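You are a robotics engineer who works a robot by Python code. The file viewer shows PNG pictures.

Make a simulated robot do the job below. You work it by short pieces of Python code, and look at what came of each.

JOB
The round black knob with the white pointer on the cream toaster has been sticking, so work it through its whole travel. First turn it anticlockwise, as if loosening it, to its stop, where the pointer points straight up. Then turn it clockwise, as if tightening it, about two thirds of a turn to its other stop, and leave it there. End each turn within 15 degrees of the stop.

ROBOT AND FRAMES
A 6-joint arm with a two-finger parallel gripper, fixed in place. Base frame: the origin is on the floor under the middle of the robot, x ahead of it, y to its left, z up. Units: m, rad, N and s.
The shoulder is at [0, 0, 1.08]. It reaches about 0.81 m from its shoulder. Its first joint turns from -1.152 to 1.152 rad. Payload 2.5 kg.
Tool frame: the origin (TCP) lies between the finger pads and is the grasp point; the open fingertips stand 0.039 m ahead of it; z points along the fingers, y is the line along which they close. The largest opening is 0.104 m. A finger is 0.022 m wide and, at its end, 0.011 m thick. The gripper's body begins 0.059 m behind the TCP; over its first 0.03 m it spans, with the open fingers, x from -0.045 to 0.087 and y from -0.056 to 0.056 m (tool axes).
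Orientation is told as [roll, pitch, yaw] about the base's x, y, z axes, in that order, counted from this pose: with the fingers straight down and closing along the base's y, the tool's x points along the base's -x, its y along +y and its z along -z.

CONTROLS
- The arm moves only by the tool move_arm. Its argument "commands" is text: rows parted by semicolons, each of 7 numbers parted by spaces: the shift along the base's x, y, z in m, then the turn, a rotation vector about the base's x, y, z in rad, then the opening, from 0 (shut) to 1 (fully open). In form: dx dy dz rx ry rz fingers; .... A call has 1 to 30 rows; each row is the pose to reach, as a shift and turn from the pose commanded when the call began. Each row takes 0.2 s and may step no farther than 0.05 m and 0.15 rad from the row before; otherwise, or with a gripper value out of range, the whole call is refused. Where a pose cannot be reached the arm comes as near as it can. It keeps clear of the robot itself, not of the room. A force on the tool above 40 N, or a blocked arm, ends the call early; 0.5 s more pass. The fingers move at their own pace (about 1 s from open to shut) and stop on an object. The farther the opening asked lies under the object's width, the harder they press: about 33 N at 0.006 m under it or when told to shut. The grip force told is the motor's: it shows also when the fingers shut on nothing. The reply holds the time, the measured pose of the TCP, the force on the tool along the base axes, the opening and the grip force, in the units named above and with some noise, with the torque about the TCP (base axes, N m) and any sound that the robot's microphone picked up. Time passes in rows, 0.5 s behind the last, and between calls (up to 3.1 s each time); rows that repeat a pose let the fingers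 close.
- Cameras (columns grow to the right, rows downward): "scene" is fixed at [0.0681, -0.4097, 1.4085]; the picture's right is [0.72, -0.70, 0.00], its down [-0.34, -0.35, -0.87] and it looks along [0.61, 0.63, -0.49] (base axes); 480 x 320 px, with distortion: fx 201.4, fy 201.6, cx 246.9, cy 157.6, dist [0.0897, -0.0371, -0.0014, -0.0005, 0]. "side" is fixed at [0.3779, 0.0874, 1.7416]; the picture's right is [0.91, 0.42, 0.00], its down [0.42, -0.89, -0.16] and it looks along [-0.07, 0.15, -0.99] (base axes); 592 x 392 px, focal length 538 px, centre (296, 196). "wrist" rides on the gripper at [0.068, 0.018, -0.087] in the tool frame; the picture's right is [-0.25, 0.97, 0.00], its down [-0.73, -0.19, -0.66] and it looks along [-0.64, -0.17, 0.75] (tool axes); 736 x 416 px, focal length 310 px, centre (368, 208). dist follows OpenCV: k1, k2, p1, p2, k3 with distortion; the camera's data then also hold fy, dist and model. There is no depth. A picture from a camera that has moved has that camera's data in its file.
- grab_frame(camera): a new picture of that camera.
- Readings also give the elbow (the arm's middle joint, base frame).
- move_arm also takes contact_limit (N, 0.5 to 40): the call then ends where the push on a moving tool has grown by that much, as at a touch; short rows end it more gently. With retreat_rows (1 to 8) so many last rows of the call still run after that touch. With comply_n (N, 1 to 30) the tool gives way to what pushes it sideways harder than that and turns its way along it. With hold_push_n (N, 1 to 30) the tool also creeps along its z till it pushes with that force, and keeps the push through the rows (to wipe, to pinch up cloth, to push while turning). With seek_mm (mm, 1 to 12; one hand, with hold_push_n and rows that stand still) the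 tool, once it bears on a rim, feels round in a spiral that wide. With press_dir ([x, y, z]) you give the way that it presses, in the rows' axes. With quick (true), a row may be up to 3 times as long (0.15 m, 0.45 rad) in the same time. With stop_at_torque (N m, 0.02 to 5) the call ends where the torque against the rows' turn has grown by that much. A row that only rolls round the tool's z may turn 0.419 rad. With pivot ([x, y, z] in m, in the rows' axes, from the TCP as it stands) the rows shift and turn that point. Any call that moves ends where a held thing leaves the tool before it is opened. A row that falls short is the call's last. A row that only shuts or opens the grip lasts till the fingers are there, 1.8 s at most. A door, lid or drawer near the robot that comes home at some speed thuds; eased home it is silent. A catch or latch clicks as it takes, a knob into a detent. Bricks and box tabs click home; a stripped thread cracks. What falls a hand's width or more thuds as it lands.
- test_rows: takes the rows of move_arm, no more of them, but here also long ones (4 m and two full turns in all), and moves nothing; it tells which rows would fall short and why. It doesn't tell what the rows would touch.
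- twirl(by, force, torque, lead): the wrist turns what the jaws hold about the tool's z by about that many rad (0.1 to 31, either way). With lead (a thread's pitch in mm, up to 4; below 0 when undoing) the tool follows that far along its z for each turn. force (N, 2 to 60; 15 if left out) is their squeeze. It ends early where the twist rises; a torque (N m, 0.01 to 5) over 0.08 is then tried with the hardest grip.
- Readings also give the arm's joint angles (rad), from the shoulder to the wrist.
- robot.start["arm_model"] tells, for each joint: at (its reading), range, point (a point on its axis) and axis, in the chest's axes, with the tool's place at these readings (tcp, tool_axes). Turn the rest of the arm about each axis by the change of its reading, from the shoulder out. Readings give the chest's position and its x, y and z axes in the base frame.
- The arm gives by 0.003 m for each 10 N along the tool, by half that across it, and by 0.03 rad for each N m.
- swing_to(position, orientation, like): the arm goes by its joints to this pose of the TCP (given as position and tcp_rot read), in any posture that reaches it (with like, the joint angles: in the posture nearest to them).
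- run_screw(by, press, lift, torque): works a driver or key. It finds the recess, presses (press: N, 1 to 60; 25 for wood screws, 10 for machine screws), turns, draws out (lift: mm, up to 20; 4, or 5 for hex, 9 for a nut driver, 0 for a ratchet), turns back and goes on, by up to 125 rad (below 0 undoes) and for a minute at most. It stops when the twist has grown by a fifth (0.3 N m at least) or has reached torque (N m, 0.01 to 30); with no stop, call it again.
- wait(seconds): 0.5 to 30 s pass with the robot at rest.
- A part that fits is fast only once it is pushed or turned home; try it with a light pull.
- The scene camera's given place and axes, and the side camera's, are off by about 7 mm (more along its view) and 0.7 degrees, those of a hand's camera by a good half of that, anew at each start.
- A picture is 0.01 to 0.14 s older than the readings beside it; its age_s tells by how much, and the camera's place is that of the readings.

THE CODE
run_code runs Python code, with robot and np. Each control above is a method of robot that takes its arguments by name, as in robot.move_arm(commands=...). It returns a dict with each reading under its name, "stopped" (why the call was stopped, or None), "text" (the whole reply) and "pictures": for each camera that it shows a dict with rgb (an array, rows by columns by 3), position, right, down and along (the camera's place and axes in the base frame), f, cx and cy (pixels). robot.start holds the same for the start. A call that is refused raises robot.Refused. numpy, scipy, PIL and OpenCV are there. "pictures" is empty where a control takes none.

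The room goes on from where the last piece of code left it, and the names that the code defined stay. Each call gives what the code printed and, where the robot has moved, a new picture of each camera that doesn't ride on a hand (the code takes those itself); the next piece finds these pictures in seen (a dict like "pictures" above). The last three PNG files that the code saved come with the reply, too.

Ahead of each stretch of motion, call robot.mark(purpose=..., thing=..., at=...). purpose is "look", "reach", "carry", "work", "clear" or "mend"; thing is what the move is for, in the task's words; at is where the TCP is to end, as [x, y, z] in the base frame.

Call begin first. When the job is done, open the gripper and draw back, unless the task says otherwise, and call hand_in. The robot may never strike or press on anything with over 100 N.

Request:
begin()

```text
The code runs in /workdir/runs/start0.
time_s: 0.0
position: [0.3756, 0.0046, 1.138]
tcp_rot: [-0.001, -0.001, -0.002]
contact_force: [1.1, 0.2, 0.3]
torque: [0.01, 0.0, -0.02]
opening: 0.1041
finger_force: 0.0
joint angles: [-0.012, 0.246, 0.0, 1.595, -0.454, 1.545, -0.438]
elbow: [0.1055, 0.0, 1.3951]
chest position: [-0.0003, 0.0009, 1.0803]
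chest axes: [[1.0, 0.0002, 0.0], [-0.0002, 1.0, 0.0], [0.0, 0.0, 1.0]]
at 0 s; pictures: scene, side
```

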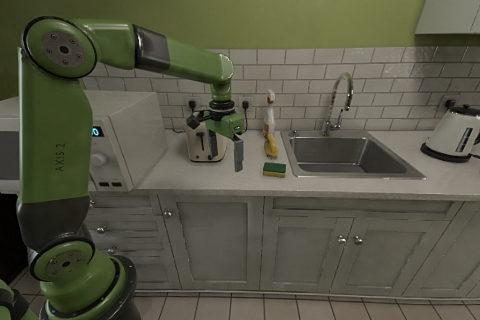

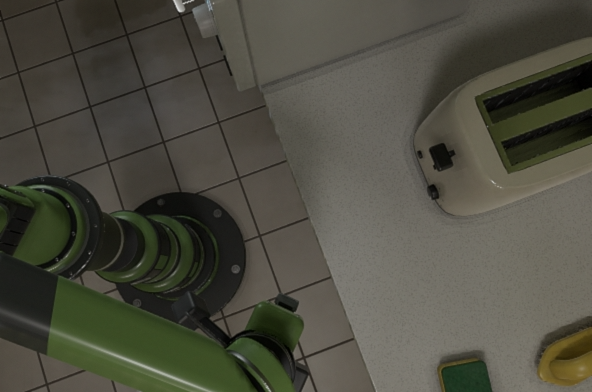

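```python
from PIL import Image
import cv2
print(robot.start.keys())
print(robot.start["arm_model"])
P=robot.start["pictures"]
for k,v in P.items():
    print(k,{a:b for a,b in v.items() if a!='rgb'})
def up(img,box,s,name):
    im=Image.fromarray(img).crop(box); im=im.resize((im.width*s,im.height*s),Image.LANCZOS); im.save(name)
up(P['scene']['rgb'],(160,80,280,190),8,'a.png')
up(P['side']['rgb'],(390,100,530,240),7,'b.png')
r=robot.grab_frame(camera='wrist')
print(r['text'])
w=r['pictures']['wrist']
print({a:b for a,b in w.items() if a!='rgb'})
Image.fromarray(w['rgb']).save('c.png')
```

```text
dict_keys(['stopped', 'text', 'time_s', 'position', 'tcp_rot', 'contact_force', 'torque', 'opening', 'finger_force', 'joint angles', 'elbow', 'chest position', 'chest axes', 'pictures', 'arm_model'])
{'at': [-0.01222, 0.24644, 0.0, 1.59575, -0.45448, 1.54374, -0.43878], 'range': [[-1.11701, 1.11701], [-1.46608, 2.05949], [0.0, 0.0], [0.03491, 2.56563], [-2.86234, 2.86234], [-2.86234, 2.86234], [-3.00197, 3.00197]], 'point': [[0.0, 0.0, -0.115], [0.0, 0.0, 0.0], [0.0241, 0.0003, 0.096], [0.107, 0.0013, 0.3134], [0.1976, 0.0024, 0.3166], [0.3744, 0.0046, 0.2673], [0.3746, 0.0045, 0.2033]], 'axis': [[0.0, 0.0, -1.0], [-0.0122, 0.9999, 0.0], [0.0, 0.0, 0.0], [-0.0122, 0.9999, 0.0], [0.9633, 0.0118, -0.2681], [0.3704, 0.7826, -0.5003], [0.0025, -0.0013, -1.0]], 'slides': [False, False, False, False, False, False, False], 'tcp': [0.375, 0.0043, 0.0588], 'tool_axes': [[-1.0, 0.0016, -0.0025], [0.0017, 1.0, -0.0013], [0.0025, -0.0013, -1.0]]}
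scene {'position': array([ 0.0681, -0.4097,  1.4085]), 'right': array([ 0.7188, -0.6952,  0.    ]), 'down': array([-0.3416, -0.3531, -0.871 ]), 'along': array([ 0.6056,  0.626 , -0.4913]), 'f': 201.4, 'cx': 246.9, 'cy': 157.6, 'fy': 201.6, 'dist': array([ 0.0897, -0.0371, -0.0014, -0.0005,  0.    ]), 'model': 'radial', 'age_s': 0.042}
wrist {'position': array([0.3066, 0.0217, 1.226 ]), 'right': array([2.547e-01, 9.670e-01, 4.000e-04]), 'down': array([ 0.7269, -0.1917,  0.6594]), 'along': array([ 0.6377, -0.1677, -0.7518]), 'f': 310.5, 'cx': 368.0, 'cy': 208.0, 'age_s': 0.018}
side {'position': array([0.3779, 0.0874, 1.7416]), 'right': array([0.9066, 0.422 , 0.    ]), 'down': array([ 0.4163, -0.8943, -0.1638]), 'along': array([-0.0691,  0.1485, -0.9865]), 'f': 538.5, 'cx': 296.0, 'cy': 196.0, 'age_s': 0.071}
taken
{'position': array([0.3066, 0.0217, 1.226 ]), 'right': array([2.547e-01, 9.670e-01, 4.000e-04]), 'down': array([ 0.7269, -0.1917,  0.6594]), 'along': array([ 0.6377, -0.1677, -0.7518]), 'f': 310.5, 'cx': 368.0, 'cy': 208.0, 'age_s': 0.018}
at 0 s; pictures: a.png, b.png, c.png
```

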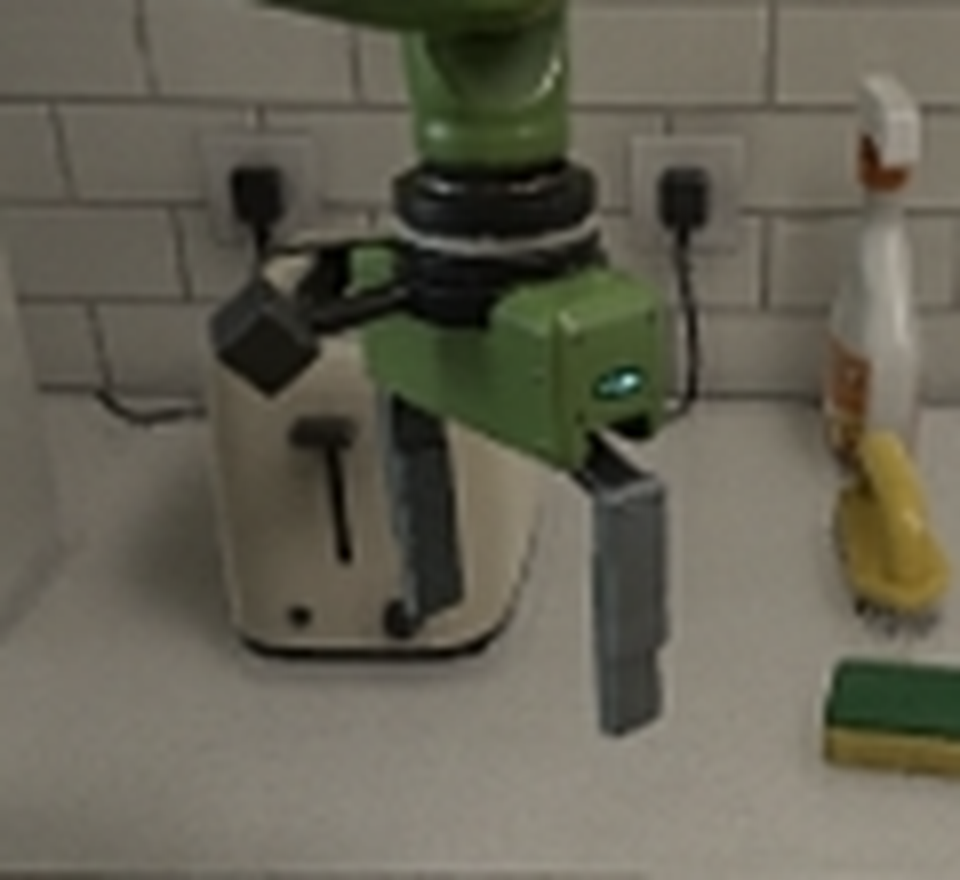

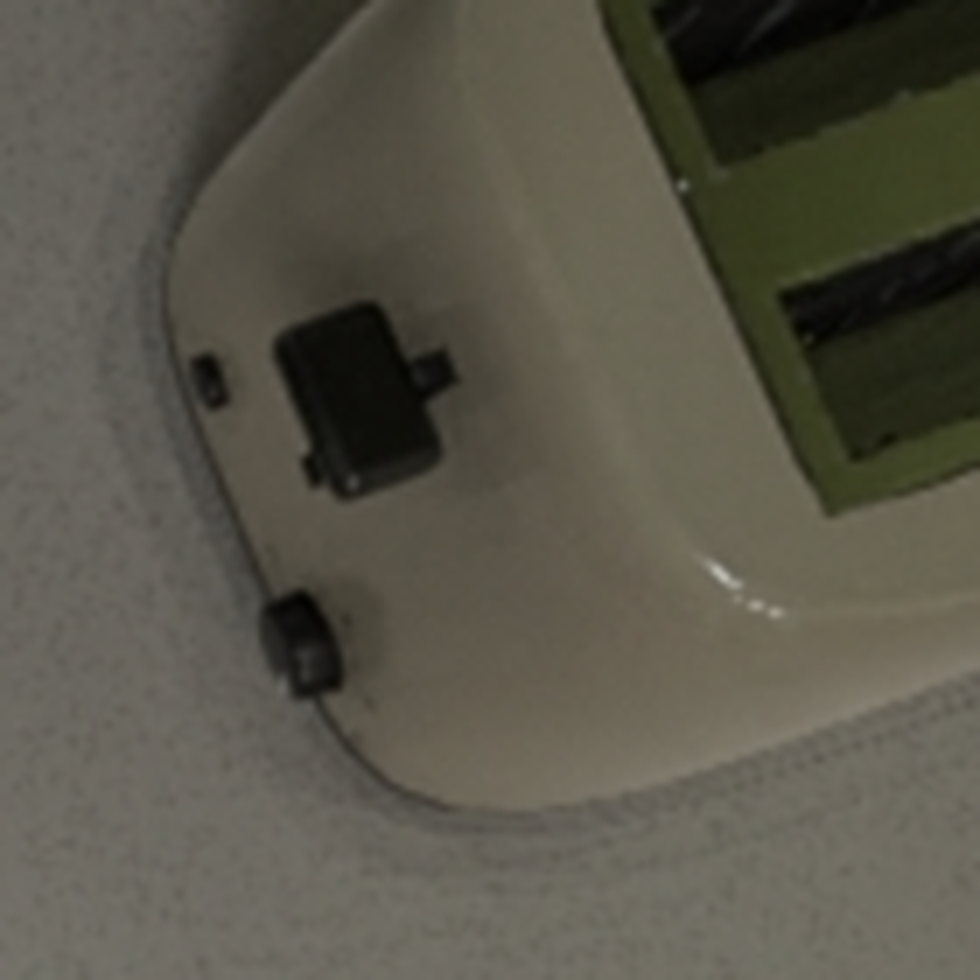

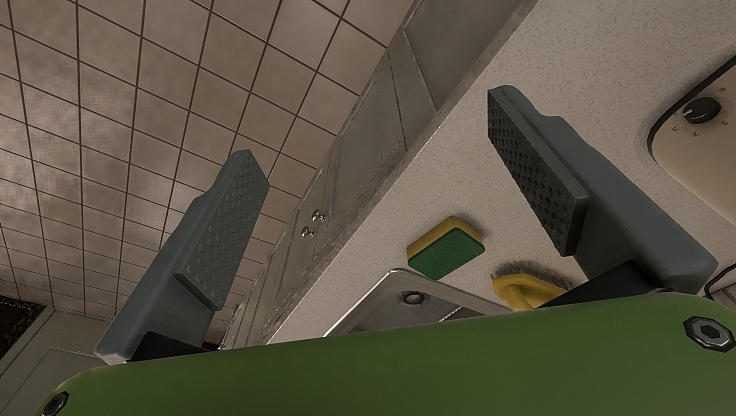

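```python
W0=w
def ray(c,u,v):
    fx=c['f']; fy=c.get('fy',fx)
    if 'dist' in c:
        K=np.array([[fx,0,c['cx']],[0,fy,c['cy']],[0,0,1.]])
        x,y=cv2.undistortPoints(np.array([[[u,v]]],float),K,np.array(c['dist'],float)).ravel()
    else: x,y=(u-c['cx'])/fx,(v-c['cy'])/fy
    d=x*np.array(c['right'])+y*np.array(c['down'])+np.array(c['along'])
    return np.array(c['position']),d/np.linalg.norm(d)
def tri(rs):
    A=np.zeros((3,3));b=np.zeros(3)
    for o,d in rs:
        M=np.eye(3)-np.outer(d,d);A+=M;b+=M@o
    p=np.linalg.solve(A,b)
    return p,[np.linalg.norm((np.eye(3)-np.outer(d,d))@(p-o)) for o,d in rs]
def onz(c,u,v,z):
    o,d=ray(c,u,v); return o+d*(z-o[2])/d[2]
def proj(c,p):
    q=np.array(p)-c['position'];x,y,z=q@c['right'],q@c['down'],q@c['along']
    x/=z;y/=z
    if 'dist' in c:
        k1,k2,p1,p2,k3=c['dist'];r2=x*x+y*y;s=1+k1*r2+k2*r2*r2
        x,y=x*s+2*p1*x*y+p2*(r2+2*x*x),y*s+p1*(r2+2*y*y)+2*p2*x*y
    return np.array([c['cx']+c['f']*x,c['cy']+c.get('fy',c['f'])*y])
np.set_printoptions(precision=4,suppress=True)
S=P['scene'];D=P['side']
print(tri([ray(S,160+400/8,80+620/8),ray(D,390+285/7,100+652/7),ray(w,699,110)]))
print('button',tri([ray(S,160+299/8,80+615/8),ray(D,390+205/7,100+382/7)]))
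print('lever',tri([ray(S,160+323/8,80+430/8),ray(D,390+355/7,100+400/7)]))
print('sponge',tri([ray(S,274.5,167),ray(D,466,385),ray(w,446,255)]))
up(w['rgb'],(636,50,736,200),7,'a.png')
g=(255*(D['rgb']/255.)**0.7).astype(np.uint8)
up(g,(0,0,592,392),2,'b.png')
g=(255*(S['rgb']/255.)**0.7).astype(np.uint8)
up(g,(0,0,480,320),3,'c.png')
```

```text
(array([0.5057, 0.2925, 0.9492]), [np.float64(0.004797152381255374), np.float64(0.004101949297940774), np.float64(0.003391527008992691)])
button (array([0.4681, 0.3398, 0.9512]), [np.float64(0.0045429236027963536), np.float64(0.004542923602796239)])
lever (array([0.481 , 0.3094, 1.0716]), [np.float64(0.004442794044920772), np.float64(0.004442794044920626)])
sponge (array([0.6662, 0.0492, 0.9373]), [np.float64(0.010141119830274057), np.float64(0.015557581173994365), np.float64(0.00702831124724709)])
at 0 s; pictures: a.png, b.png, c.png
```

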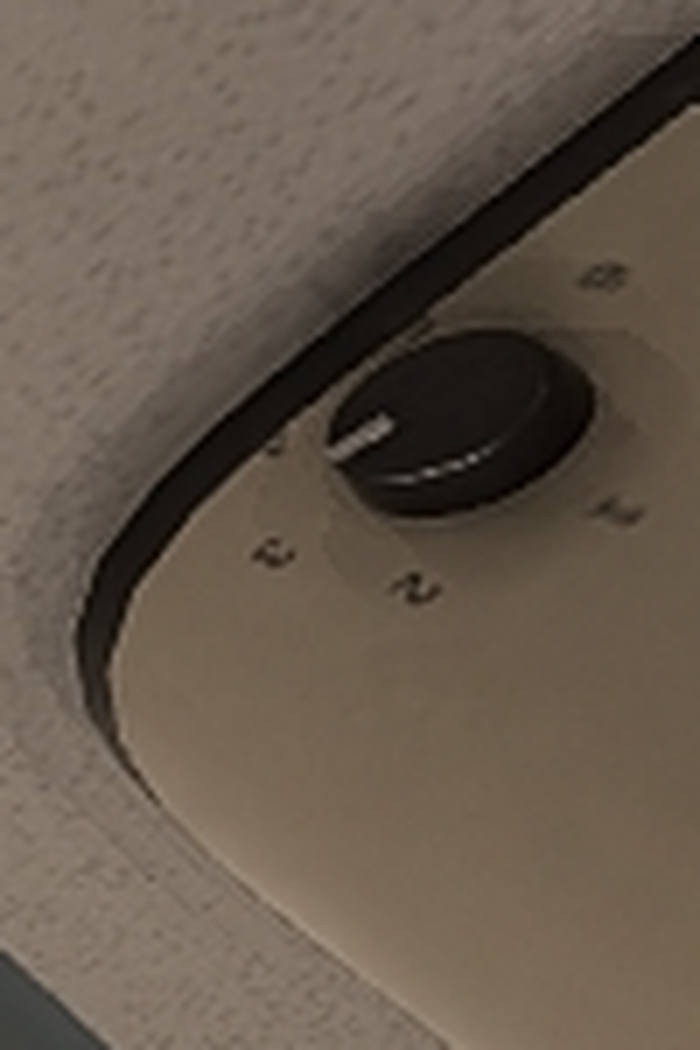

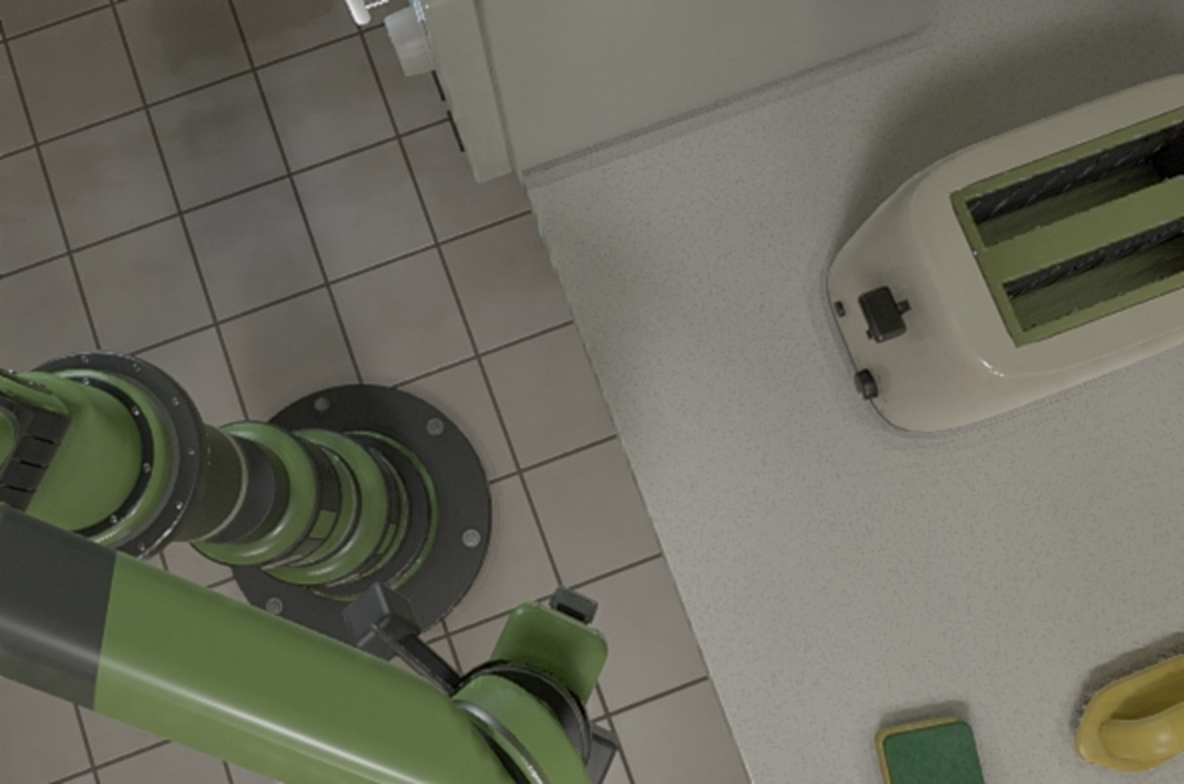

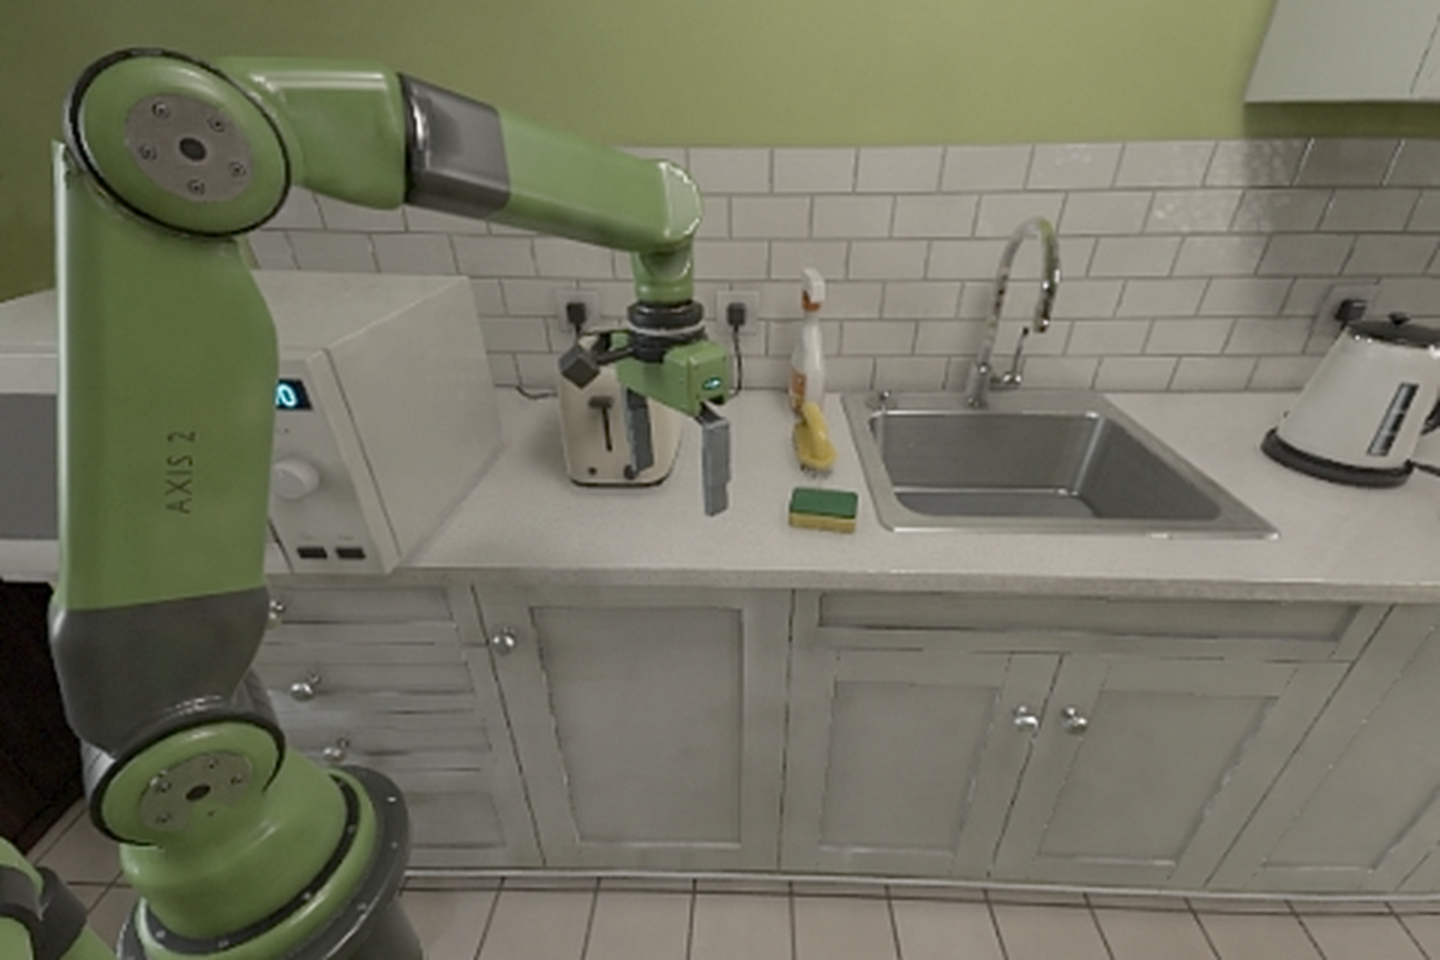

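```python
def avg(cam,n=8):
    fs=[robot.grab_frame(camera=cam)['pictures'][cam] for _ in range(n)]
    c=dict(fs[0]); c['rgb']=np.mean([f['rgb'].astype(float) for f in fs],0).round().astype(np.uint8)
    for k in ('position','right','down','along'): c[k]=np.mean([f[k] for f in fs],0)
    return c
S=avg('scene');D=avg('side');W0=avg('wrist')
def gam(a,g=0.6): return (255*(a/255.)**g).astype(np.uint8)
def edge_line(c,p0,p1,half=4,n=60):
    g=cv2.GaussianBlur(c['rgb'].astype(np.float32).mean(2),(0,0),0.8)
    p0=np.array(p0,float);p1=np.array(p1,float);t=(p1-p0)/np.linalg.norm(p1-p0);nn=np.array([-t[1],t[0]])
    pts=[]
    for s in np.linspace(0,1,n):
        q=p0+(p1-p0)*s; o=np.linspace(-half,half,8*half+1)
        xy=q+o[:,None]*nn
        v=cv2.remap(g,xy[:,0].astype(np.float32)[None],xy[:,1].astype(np.float32)[None],cv2.INTER_LINEAR)[0]
        d=np.abs(np.gradient(v)); pts.append(xy[d.argmax()])
    return np.array(pts)
def plane(c,pts):
    ds=np.array([ray(c,*p)[1] for p in pts]); n=np.linalg.svd(ds)[2][-1]
    res=np.abs(ds@n); ds=ds[res<=np.percentile(res,75)]; n=np.linalg.svd(ds)[2][-1]
    return n,n@c['position']
pd=plane(D,edge_line(D,(275,132),(374,388),3))
ps=plane(S,edge_line(S,(150,189),(420,193),2))
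pw=plane(W0,edge_line(W0,(275,333),(405,170),3))
for a,b,nm in((pd,ps,'side/scene'),(pd,pw,'side/wrist')):
    t=np.cross(a[0],b[0]);t/=np.linalg.norm(t)
    p=np.linalg.solve(np.array([a[0],b[0],t]),[a[1],b[1],t@np.array([.4,.2,.9])])
    print(nm,p,t,np.degrees(np.arctan2(t[1],t[0])))
up(gam(D['rgb']),(410,165,460,215),18,'a.png')
up(gam(W0['rgb']),(636,50,736,170),9,'b.png')
up(gam(S['rgb'],0.8),(180,115,235,170),16,'c.png')
```

```text
side/scene [0.3722 0.1715 0.914 ] [-0.7127  0.7013  0.0122] 135.4628673724246
side/wrist [0.3729 0.1726 0.8956] [ 0.7132 -0.7005 -0.0251] -44.487309777312106
at 0 s; pictures: a.png, b.png, c.png
```

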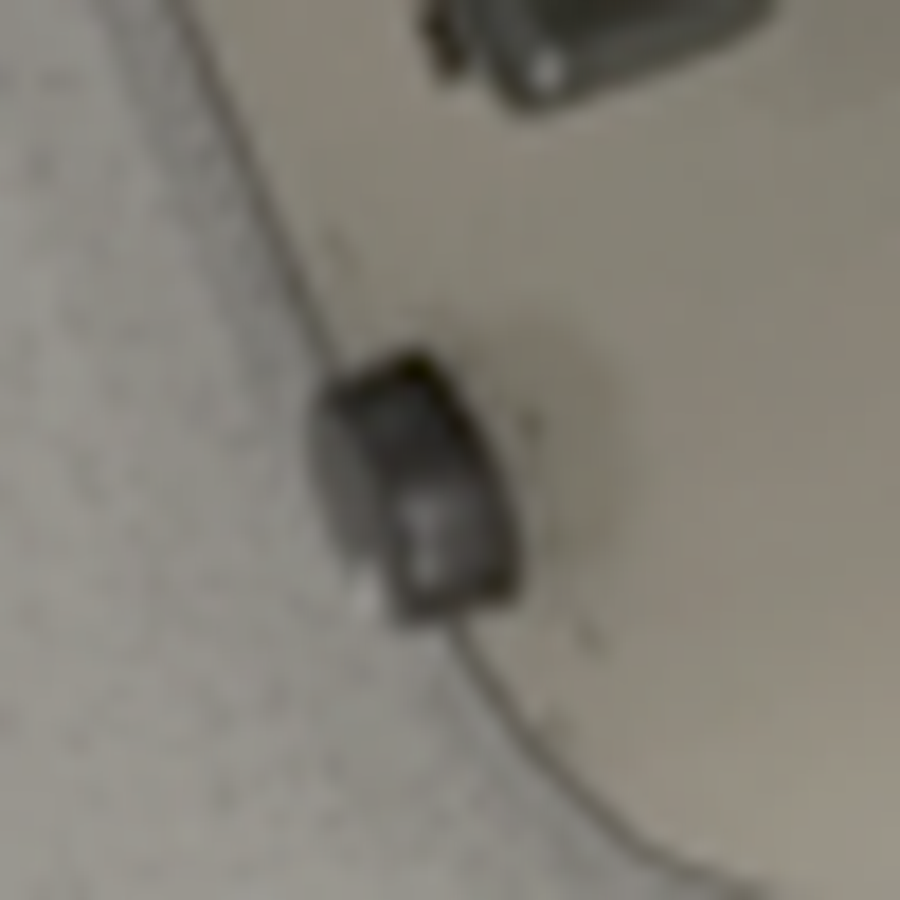

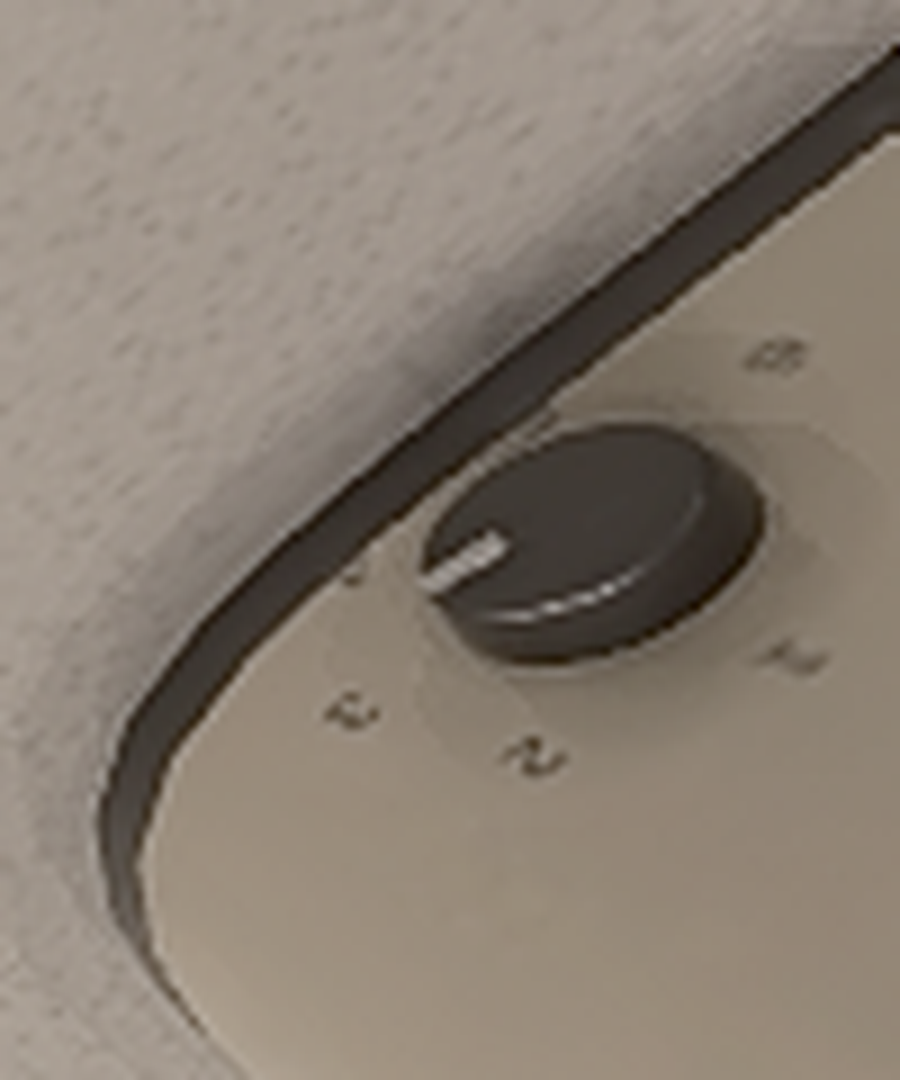

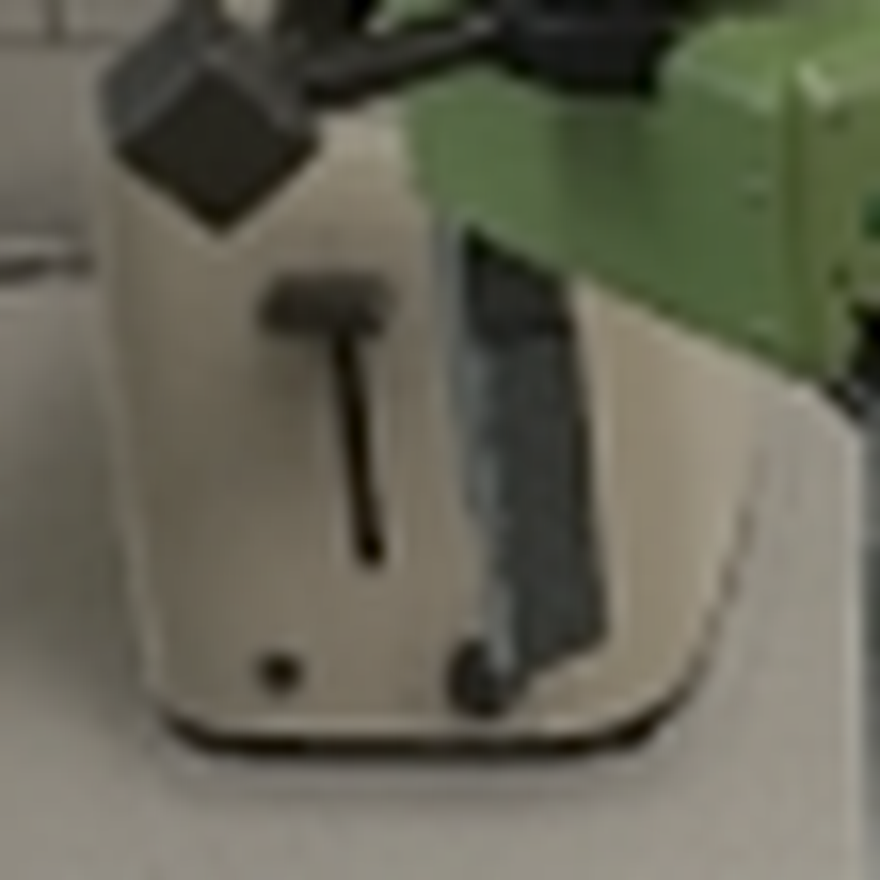

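```python
from scipy.spatial.transform import Rotation as Rot
from scipy.optimize import least_squares
R0=np.diag([-1.,1,-1])
def Rof(rpy): return Rot.from_euler('xyz',rpy).as_matrix()@R0
p_start=np.array(robot.start['position']);R_start=Rof(robot.start['tcp_rot'])
def overlay(c,box,s,segs,name,g=0.7):
    im=np.array(Image.fromarray(gam(c['rgb'],g)).crop(box).resize(((box[2]-box[0])*s,(box[3]-box[1])*s),Image.LANCZOS))
    for pts,col in segs:
        uv=np.array([(proj(c,p)-np.array(box[:2]))*s for p in pts]).round().astype(np.int32)
        cv2.polylines(im,[uv],False,col,1,cv2.LINE_AA)
    Image.fromarray(im).save(name)
def rect(x0,x1,y0,y1,z): return [p_start+R_start@np.array(q) for q in [(x0,y0,z),(x1,y0,z),(x1,y1,z),(x0,y1,z),(x0,y0,z)]]
segs=[(rect(-.045,.087,-.056,.056,-.059),(255,0,0)),(rect(-.025,.025,-.075,.075,-.059),(0,255,255)),(rect(-.011,.011,.052,.063,.039),(255,255,0)),(rect(-.011,.011,-.052,-.063,.039),(255,255,0))]
overlay(S,(175,85,265,180),10,segs,'a.png')
overlay(D,(160,280,330,392),6,segs,'b.png')
overlay(W0,(0,0,736,416),2,segs[2:],'c.png')
# toaster heading from the slot frame
for z in (1.1,):
    a=onz(D,390+835/7,100+515/7,z);b=onz(D,476,96,z);c_=onz(D,591,144,z);d_=onz(D,591,54,z)
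    print(a,b,np.degrees(np.arctan2(*(b-a)[[1,0]])),np.degrees(np.arctan2(*(c_-a)[[1,0]])),np.degrees(np.arctan2(*(d_-b)[[1,0]])))
```

```text
[0.5565 0.3185 1.1   ] [0.483  0.3932 1.1   ] 134.53293319004652 44.79701680865968 45.47435392130573
at 0 s; pictures: a.png, b.png, c.png
```

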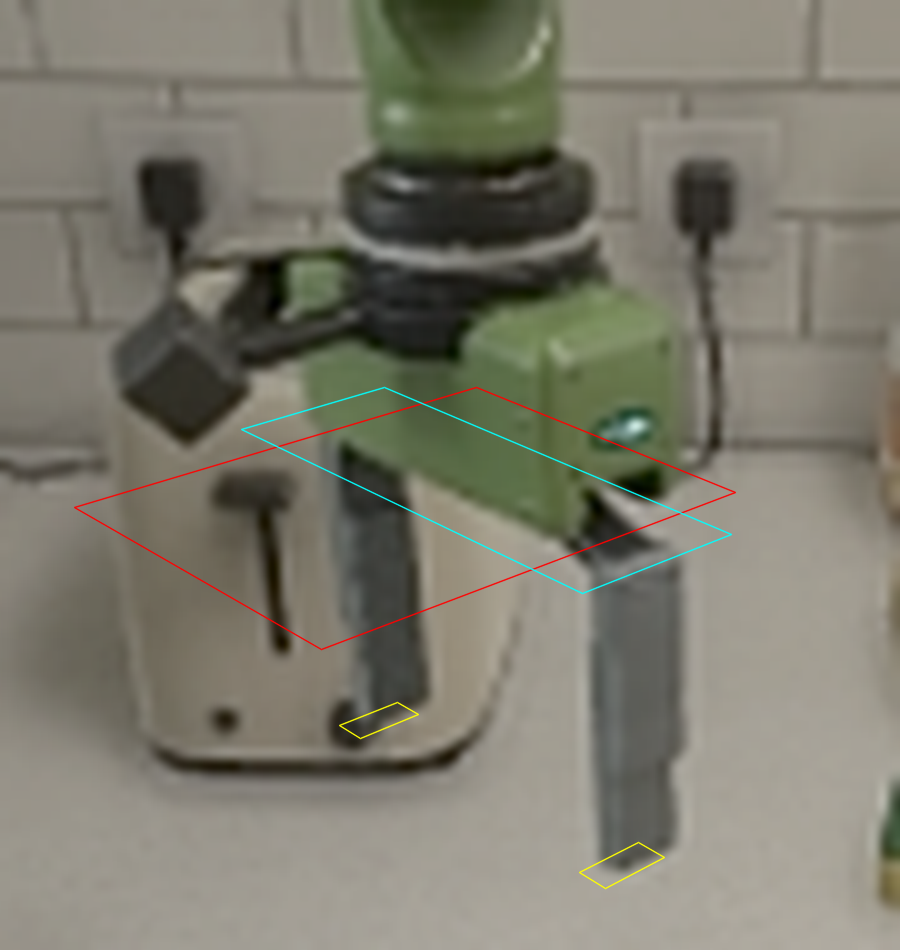

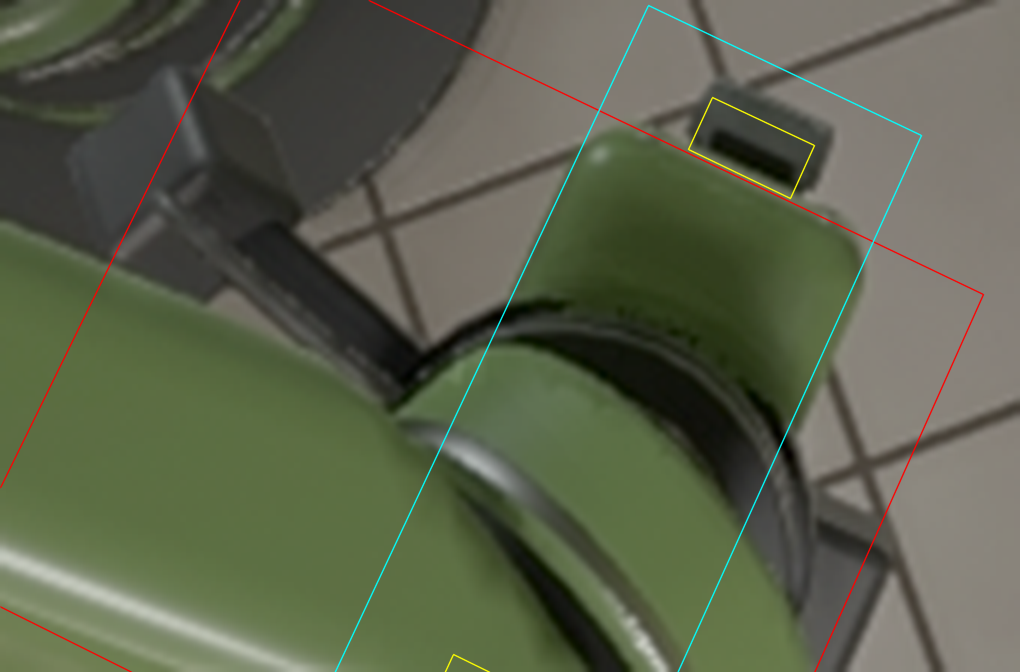

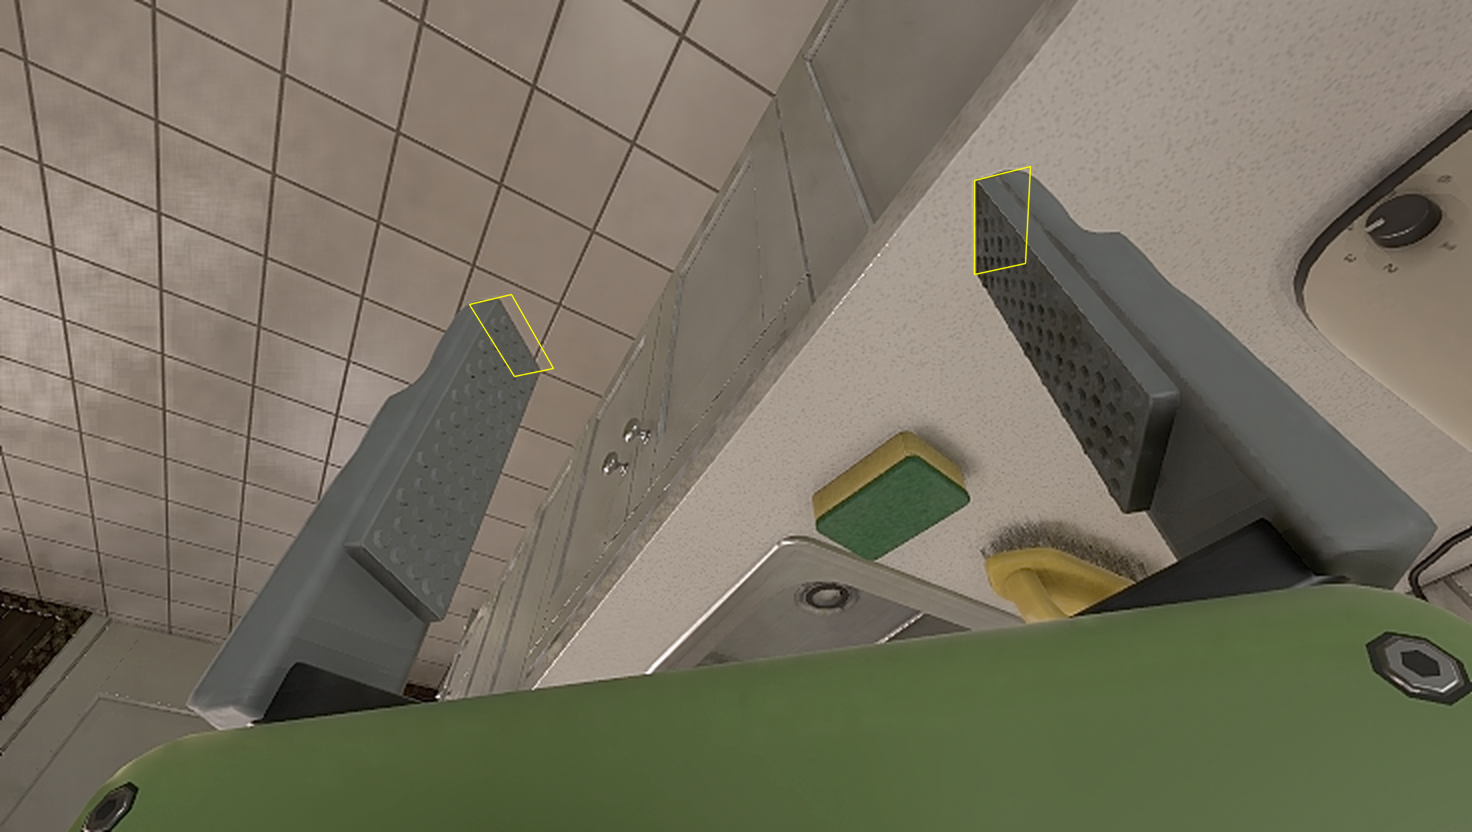

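```python
M=robot.start['arm_model'];CH=np.array([0,0,1.08])
q_at=np.array(M['at']);rng=np.array(M['range']);act=[0,1,3,4,5,6]
def fk(q,allp=False):
    R=np.eye(3);t=np.zeros(3);pts=[]
    for i in range(7):
        p=np.array(M['point'][i]);a=np.array(M['axis'][i])
        pts.append(R@p+t+CH)
        if i==2: continue
        Ri=Rot.from_rotvec(a/np.linalg.norm(a)*(q[i]-q_at[i])).as_matrix()
        t=t+R@(p-Ri@p);R=R@Ri
    out=(R@np.array(M['tcp'])+t+CH,R@np.array(M['tool_axes']).T)
    return out+(np.array(pts),) if allp else out
def ik(p,R,q0):
    def f(x):
        q=np.zeros(7);q[act]=x;pp,RR=fk(q)
        return np.r_[pp-p,0.2*Rot.from_matrix(RR@R.T).as_rotvec()]
    s=least_squares(f,np.clip(np.array(q0)[act],rng[act,0]+1e-4,rng[act,1]-1e-4),bounds=(rng[act,0],rng[act,1]))
    q=np.zeros(7);q[act]=s.x;return q,np.linalg.norm(s.fun)
K=np.array([0.5057,0.2925,0.9492]);N=np.array([1,1,0])/2**.5;Z=np.array([0,0,1.]);L=np.cross(Z,N)
def gpose(phi,th=40,depth=0.007,back=0.0,K_=None,N_=None,camup=False):
    K_=K if K_ is None else K_;n=N if N_ is None else N_
    l=np.cross(Z,n);l/=np.linalg.norm(l);u=np.cross(n,l)
    t=np.radians(th);z=n*np.cos(t)-u*np.sin(t);y=-l if camup else l;x=np.cross(y,z)
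    R=Rot.from_rotvec(n*np.radians(phi)).as_matrix()@np.c_[x,y,z]
    corner=np.array([0.011 if camup else -0.011,0,0.039])
    return K_+n*(depth-back)-R@corner,R
for camup,th in((False,40),(True,30)):
  for seed in ([-.4,.5,0,1.8,0,.7,0],[-.4,.5,0,1.8,0,-.7,0]):
    print(camup,seed)
    q0,e=ik(*gpose(0,th,camup=camup),seed)
    for sg in(1,-1):
        q=q0
        for phi in range(0,66,16):
            q,e=ik(*gpose(sg*phi,th,camup=camup),q);print(sg*phi,q.round(2),round(e,4),fk(q,True)[2][5].round(3))
```

```text
False [-0.4, 0.5, 0, 1.8, 0, 0.7, 0]
0 [-0.4   0.71  0.    1.86 -0.73 -0.45  0.67] 0.0 [0.372 0.158 1.1  ]
16 [-0.31  0.76  0.    1.79 -1.12 -0.65  1.28] 0.0 [0.401 0.129 1.094]
32 [-0.23  0.83  0.    1.7  -1.23 -0.9   1.67] 0.0 [0.428 0.102 1.077]
48 [-0.17  0.93  0.    1.6  -1.2  -1.15  1.97] 0.0 [0.451 0.079 1.05 ]
64 [-0.13  1.04  0.    1.51 -1.11 -1.4   2.23] 0.0 [0.467 0.063 1.015]
0 [-0.4   0.71  0.    1.86 -0.73 -0.45  0.67] 0.0 [0.372 0.158 1.1  ]
-16 [-0.5   0.7   0.    1.93 -0.   -0.45 -0.17] 0.0 [0.342 0.188 1.094]
-32 [-0.6   0.73  0.    1.97  0.54 -0.66 -0.7 ] 0.0 [0.315 0.215 1.077]
-48 [-0.68  0.79  0.    1.98  0.83 -0.94 -0.94] 0.0 [0.292 0.238 1.05 ]
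-64 [-0.74  0.89  0.    1.97  1.02 -1.24 -1.05] 0.0 [0.276 0.254 1.015]
False [-0.4, 0.5, 0, 1.8, 0, -0.7, 0]
0 [-0.4   0.71  0.    1.86 -0.73 -0.45  0.67] 0.0 [0.372 0.158 1.1  ]
16 [-0.31  0.76  0.    1.79 -1.12 -0.65  1.28] 0.0 [0.401 0.129 1.094]
32 [-0.23  0.83  0.    1.7  -1.23 -0.9   1.67] 0.0 [0.428 0.102 1.077]
48 [-0.17  0.93  0.    1.6  -1.2  -1.15  1.97] 0.0 [0.451 0.079 1.05 ]
64 [-0.13  1.04  0.    1.51 -1.11 -1.4   2.23] 0.0 [0.467 0.063 1.015]
0 [-0.4   0.71  0.    1.86 -0.73 -0.45  0.67] 0.0 [0.372 0.158 1.1  ]
-16 [-0.5   0.7   0.    1.93 -0.   -0.45 -0.17] 0.0 [0.342 0.188 1.094]
-32 [-0.6   0.73  0.    1.97  0.54 -0.66 -0.7 ] 0.0 [0.315 0.215 1.077]
-48 [-0.68  0.79  0.    1.98  0.83 -0.94 -0.94] 0.0 [0.292 0.238 1.05 ]
-64 [-0.74  0.89  0.    1.97  1.02 -1.24 -1.05] 0.0 [0.276 0.254 1.015]
True [-0.4, 0.5, 0, 1.8, 0, 0.7, 0]
0 [-0.38  0.76  0.    1.96  2.36  0.79  0.05] 0.0 [0.355 0.142 1.063]
16 [-0.31  0.8   0.    1.9   2.03  0.86  0.48] 0.0 [0.377 0.12  1.059]
32 [-0.24  0.85  0.    1.83  1.79  1.01  0.8 ] 0.0 [0.398 0.099 1.046]
48 [-0.19  0.93  0.    1.76  1.62  1.2   1.03] 0.0 [0.415 0.082 1.026]
64 [-0.16  1.01  0.    1.69  1.51  1.39  1.2 ] 0.0 [0.428 0.069 0.999]
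0 [-0.38  0.76  0.    1.96  2.36  0.79  0.05] 0.0 [0.355 0.142 1.063]
-16 [-0.46  0.76  0.    2.01  2.7   0.82 -0.44] 0.0 [0.333 0.164 1.059]
-32 [-0.51  0.79  0.    2.04  2.86  0.98 -0.86] 0.0073 [0.316 0.176 1.044]
-48 [-0.53  0.86  0.    2.08  2.86  1.24 -1.24] 0.0202 [0.302 0.178 1.017]
-64 [-0.57  0.94  0.    2.08  2.86  1.52 -1.61] 0.0243 [0.289 0.185 0.987]
True [-0.4, 0.5, 0, 1.8, 0, -0.7, 0]
0 [-0.38  0.76  0.    1.96 -0.37 -0.79 -2.68] 0.0 [0.355 0.142 1.063]
16 [-0.31  0.8   0.    1.9  -0.65 -0.86 -2.21] 0.0 [0.378 0.12  1.059]
32 [-0.24  0.85  0.    1.83 -0.81 -1.01 -1.8 ] 0.0 [0.398 0.099 1.046]
48 [-0.19  0.93  0.    1.76 -0.87 -1.19 -1.46] 0.0 [0.415 0.082 1.026]
64 [-0.16  1.01  0.    1.69 -0.84 -1.39 -1.15] 0.0 [0.428 0.069 0.999]
0 [-0.38  0.76  0.    1.96 -0.37 -0.79 -2.68] 0.0 [0.355 0.142 1.063]
-16 [-0.42  0.76  0.    1.99 -0.19 -0.81 -3.  ] 0.016 [0.344 0.152 1.061]
-32 [-0.38  0.74  0.    1.91 -0.45 -0.68 -3.  ] 0.0629 [0.366 0.145 1.078]
-48 [-0.42  0.71  0.    1.78 -0.84 -0.32 -3.  ] 0.1024 [0.386 0.171 1.117]
-64 [-0.73  0.88  0.    1.97 -2.86  1.23 -1.71] 0.0298 [0.279 0.25  1.017]
at 0 s; pictures: none, as the robot has not moved
```

```python
def tiles(c,cs,h,s,name,g=0.55):
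    ims=[]
    for (u,v) in cs:
        im=np.array(Image.fromarray(gam(c['rgb'],g)).crop((u-h,v-h,u+h,v+h)).resize((2*h*s,2*h*s),Image.BICUBIC))
        ims.append(im)
    rows=[np.hstack(ims[i:i+2]) for i in range(0,len(ims),2)]
    Image.fromarray(np.vstack(rows)).save(name)
tiles(W0,[(255,168),(495,113),(200,290),(570,225)],40,7,'a.png')
print('microwave',[( (onz(D,u,v,.905)-K)@L,(onz(D,u,v,.905)-K)@N) for u,v in((263,92),(465,18))])
qs=np.array(robot.start['joint angles'])
pp,RR=gpose(55,40,back=0.06);pp=pp+Z*0.025
q1,e=ik(pp,RR,[-.17,.93,0,1.6,-1.2,-1.15,1.97]);print(pp,q1,e)
for s in np.linspace(0,1,11):
    p,R=fk(qs+(q1-qs)*s);tip=p+R[:,2]*.039
    print(p.round(3),R[:,2].round(2),'tip n,l,z',((tip-K)@N).round(3),((tip-K)@L).round(3),tip[2].round(3))
```

```text
microwave [(np.float64(0.25535963380993415), np.float64(-0.17945417083930926)), (np.float64(0.2617781191839629), np.float64(0.1797870796055587))]
[0.4517 0.2193 0.9837] [-0.0689  0.8289  0.      1.8025 -1.1751 -1.3218  2.0023] 3.3063829061121306e-11
[0.375 0.004 1.139] [ 0. -0. -1.] tip n,l,z -0.296 -0.111 1.1
[ 0.421 -0.025  1.117] [ 0.16 -0.15 -0.98] tip n,l,z -0.284 -0.173 1.078
[ 0.468 -0.04   1.101] [ 0.33 -0.24 -0.91] tip n,l,z -0.26 -0.224 1.065
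[ 0.512 -0.04   1.089] [ 0.5  -0.25 -0.83] tip n,l,z -0.224 -0.26 1.057
[ 0.55  -0.023  1.078] [ 0.64 -0.18 -0.75] tip n,l,z -0.179 -0.277 1.049
[0.576 0.009 1.065] [ 0.74 -0.04 -0.67] tip n,l,z -0.131 -0.272 1.039
[0.587 0.052 1.049] [ 0.78  0.16 -0.6 ] tip n,l,z -0.086 -0.245 1.026
[0.58  0.101 1.031] [ 0.74  0.38 -0.55] tip n,l,z -0.051 -0.198 1.01
[0.554 0.15  1.012] [ 0.62  0.6  -0.5 ] tip n,l,z -0.033 -0.136 0.993
[0.51  0.191 0.996] [ 0.42  0.79 -0.44] tip n,l,z -0.035 -0.065 0.978
[0.452 0.219 0.984] [ 0.17  0.91 -0.37] tip n,l,z -0.06 0.007 0.969
at 0 s; pictures: a.png
```

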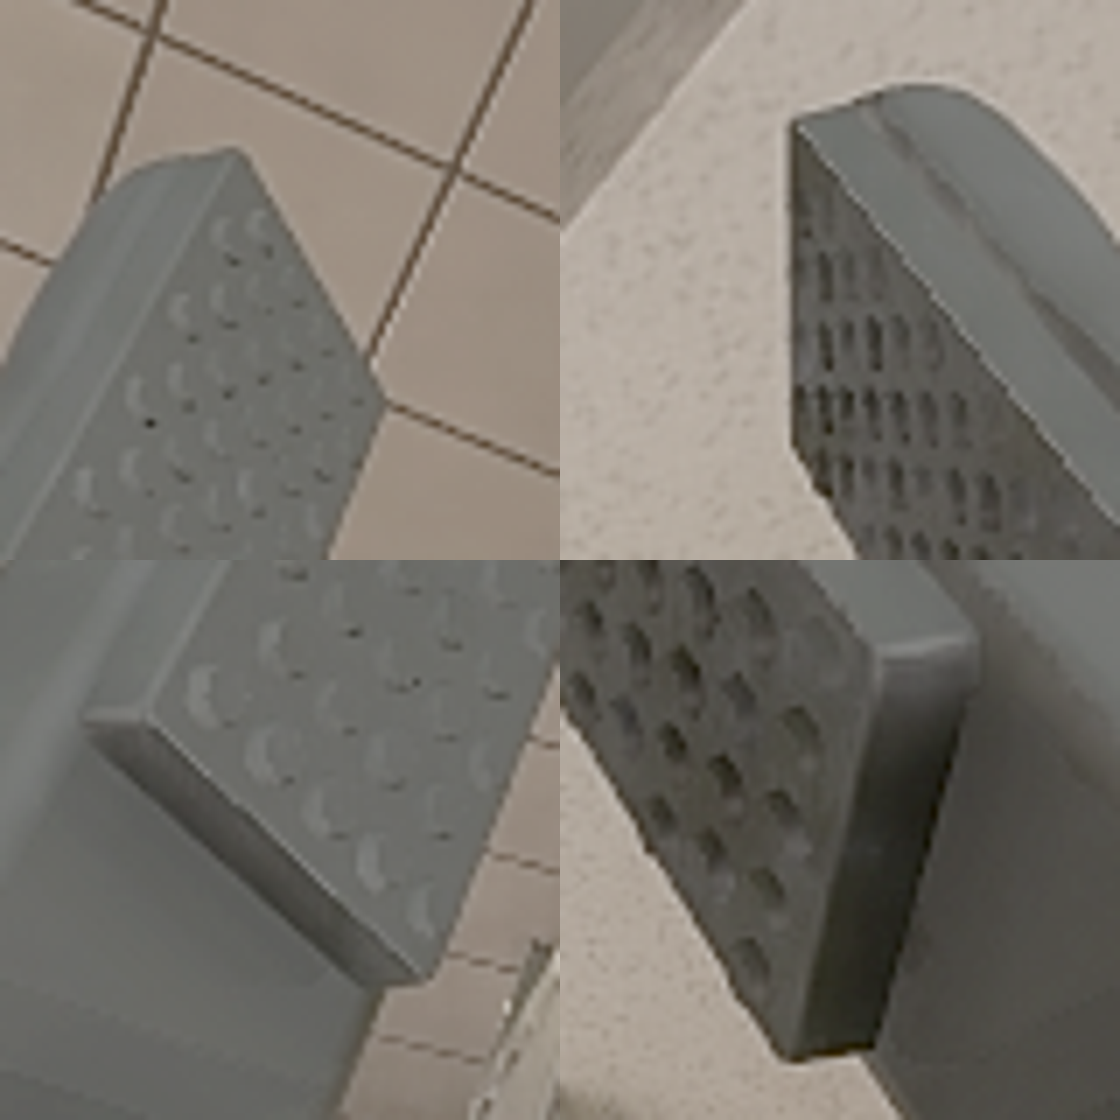

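```python
# wrist camera calibration on the pad corners (pixel centres at integers)
def tl(cs,i,x,y,h=40,s=7): return np.array([cs[i][0]-h+(x-(i%2)*2*h*s)/s,cs[i][1]-h+(y-(i//2)*2*h*s)/s])
cs=[(255,168),(495,113),(200,290),(570,225)]
obs=[((1,-1,0),tl(cs,0,238,144)),((-1,-1,0),tl(cs,0,388,402)),((1,1,0),tl(cs,1,789,120)),((-1,1,0),tl(cs,1,790,446)),
     ((1,-1,1),tl(cs,2,146,719)),((-1,-1,1),tl(cs,2,428,986)),((1,1,1),tl(cs,3,880,656)),((-1,1,1),tl(cs,3,792,1068))]
Rc0=R_start.T@np.c_[W0['right'],W0['down'],W0['along']];pc0=R_start.T@(W0['position']-p_start)
u_,_,v_=np.linalg.svd(Rc0);Rc0=u_@v_
print(pc0,Rc0)
pc0=np.array([.068,.018,-.087])
def pj(pc,Rc,q):
    d=Rc.T@(q-pc);return np.array([368,208])+310.5*d[:2]/d[2]
def f(x):
    pc=pc0+x[:3];Rc=Rot.from_rotvec(x[3:6]).as_matrix()@Rc0
    r=[(pj(pc,Rc,np.array([a*(x[9] if c else x[7]),b*x[8],x[6] if c else .039]))-uv)/0.5 for (a,b,c),uv in obs]
    return np.r_[np.ravel(r),x[:3]/.003,x[3:6]/.006,(x[7]-.011)/.0005,(x[8]-.052)/.0005,(x[9]-.011)/.0005]
s=least_squares(f,[0,0,0,0,0,0,-.015,.011,.052,.011]);print(s.x,s.fun.round(1))
pc=pc0+s.x[:3];Rc=Rot.from_rotvec(s.x[3:6]).as_matrix()@Rc0
cmd=[p_start.copy(),R_start.copy()]
def rows(poses,ops,base=None):
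    p0,Rb=cmd if base is None else base
    if np.isscalar(ops): ops=[ops]*len(poses)
    return '; '.join(' '.join('%.5f'%v for v in np.r_[p-p0,Rot.from_matrix(R@Rb.T).as_rotvec(),o]) for (p,R),o in zip(poses,ops))
def steps(poses):
    ps=[tuple(cmd)]+list(poses)
    return max(np.linalg.norm(b[0]-a[0]) for a,b in zip(ps,ps[1:])),max(Rot.from_matrix(b[1]@a[1].T).magnitude() for a,b in zip(ps,ps[1:]))
pp,RR=gpose(50,40,back=0.05);pp=pp+Z*0.02
q1,e=ik(pp,RR,[-.17,.93,0,1.6,-1.2,-1.15,1.97])
n=22;path=[];qq=qs.copy()
tt=np.linspace(0,1,n+1)[1:]
vel=np.minimum(1,np.minimum((np.arange(n)+1)/3,(n-np.arange(n))/4));ss=np.cumsum(vel)/vel.sum()
for s_ in ss:
    tgt=p_start+(pp-p_start)*s_;qw=qs+(q1-qs)*s_
    def g(x):
        q=qw.copy();q[[0,1,3]]=x;return fk(q)[0]-tgt
    x=least_squares(g,qq[[0,1,3]]).x;qq=qw.copy();qq[[0,1,3]]=x
    p,R=fk(qq);path.append((p,R));tip=p+R[:,2]*.039
    print(qq.round(2),((tip-K)@N).round(3),((tip-K)@L).round(3),tip[2].round(3))
print(steps(path))
ops=np.interp(ss,[0,.3,1],[1,1,.42])
print(robot.test_rows(commands=rows(path+[gpose(a) for a in (55,30,0,-30,-62,0,62)],list(ops)+[.4]*7))['text'])
```

```text
[ 0.0689  0.0169 -0.0881] [[-0.2528 -0.728  -0.6373]
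 [ 0.9675 -0.1909 -0.1657]
 [-0.0011 -0.6585  0.7526]]
[-0.0015 -0.0009  0.002  -0.0052  0.0051 -0.0003 -0.0298  0.0107  0.0523
  0.0106] [ 0.3  0.7  0.   0.2 -0.3 -0.8  0.2 -0.  -0.7 -0.8  0.7  0.3  0.7  1.1
 -0.8 -0.7 -0.5 -0.3  0.7 -0.9  0.8 -0.1 -0.7  0.7 -0.8]
[-0.04  0.24  0.    1.62 -0.47  1.5  -0.4 ] -0.292 -0.111 1.096
[-0.09  0.23  0.    1.66 -0.49  1.4  -0.32] -0.285 -0.111 1.091
[-0.16  0.2   0.    1.74 -0.53  1.26 -0.2 ] -0.273 -0.11 1.084
[-0.21  0.19  0.    1.81 -0.57  1.12 -0.07] -0.26 -0.108 1.076
[-0.26  0.17  0.    1.88 -0.61  0.98  0.05] -0.247 -0.105 1.069
[-0.3   0.17  0.    1.95 -0.64  0.83  0.17] -0.234 -0.102 1.062
[-0.32  0.16  0.    2.01 -0.68  0.69  0.29] -0.22 -0.098 1.055
[-0.33  0.17  0.    2.06 -0.72  0.55  0.41] -0.206 -0.093 1.048
[-0.33  0.18  0.    2.11 -0.76  0.41  0.53] -0.192 -0.087 1.041
[-0.33  0.19  0.    2.14 -0.79  0.26  0.65] -0.178 -0.081 1.034
[-0.31  0.22  0.    2.17 -0.83  0.12  0.78] -0.164 -0.075 1.027
[-0.29  0.25  0.    2.18 -0.87 -0.02  0.9 ] -0.151 -0.067 1.019
[-0.27  0.29  0.    2.19 -0.91 -0.16  1.02] -0.138 -0.06 1.012
[-0.24  0.34  0.    2.18 -0.95 -0.31  1.14] -0.125 -0.052 1.005
[-0.21  0.39  0.    2.17 -0.98 -0.45  1.26] -0.112 -0.044 0.998
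[-0.18  0.45  0.    2.13 -1.02 -0.59  1.38] -0.1 -0.035 0.991
[-0.15  0.52  0.    2.09 -1.06 -0.73  1.5 ] -0.088 -0.026 0.985
[-0.13  0.6   0.    2.03 -1.1  -0.88  1.62] -0.076 -0.017 0.979
[-0.11  0.68  0.    1.95 -1.13 -1.02  1.75] -0.065 -0.008 0.973
[-0.1   0.75  0.    1.88 -1.16 -1.13  1.84] -0.057 -0.001 0.968
[-0.1   0.8   0.    1.82 -1.18 -1.2   1.9 ] -0.052 0.004 0.965
[-0.1   0.82  0.    1.79 -1.19 -1.23  1.93] -0.05 0.006 0.964
(np.float64(0.014618367098004922), 0.1259769602020103)
every row is in reach
at 0 s; pictures: scene, side
```

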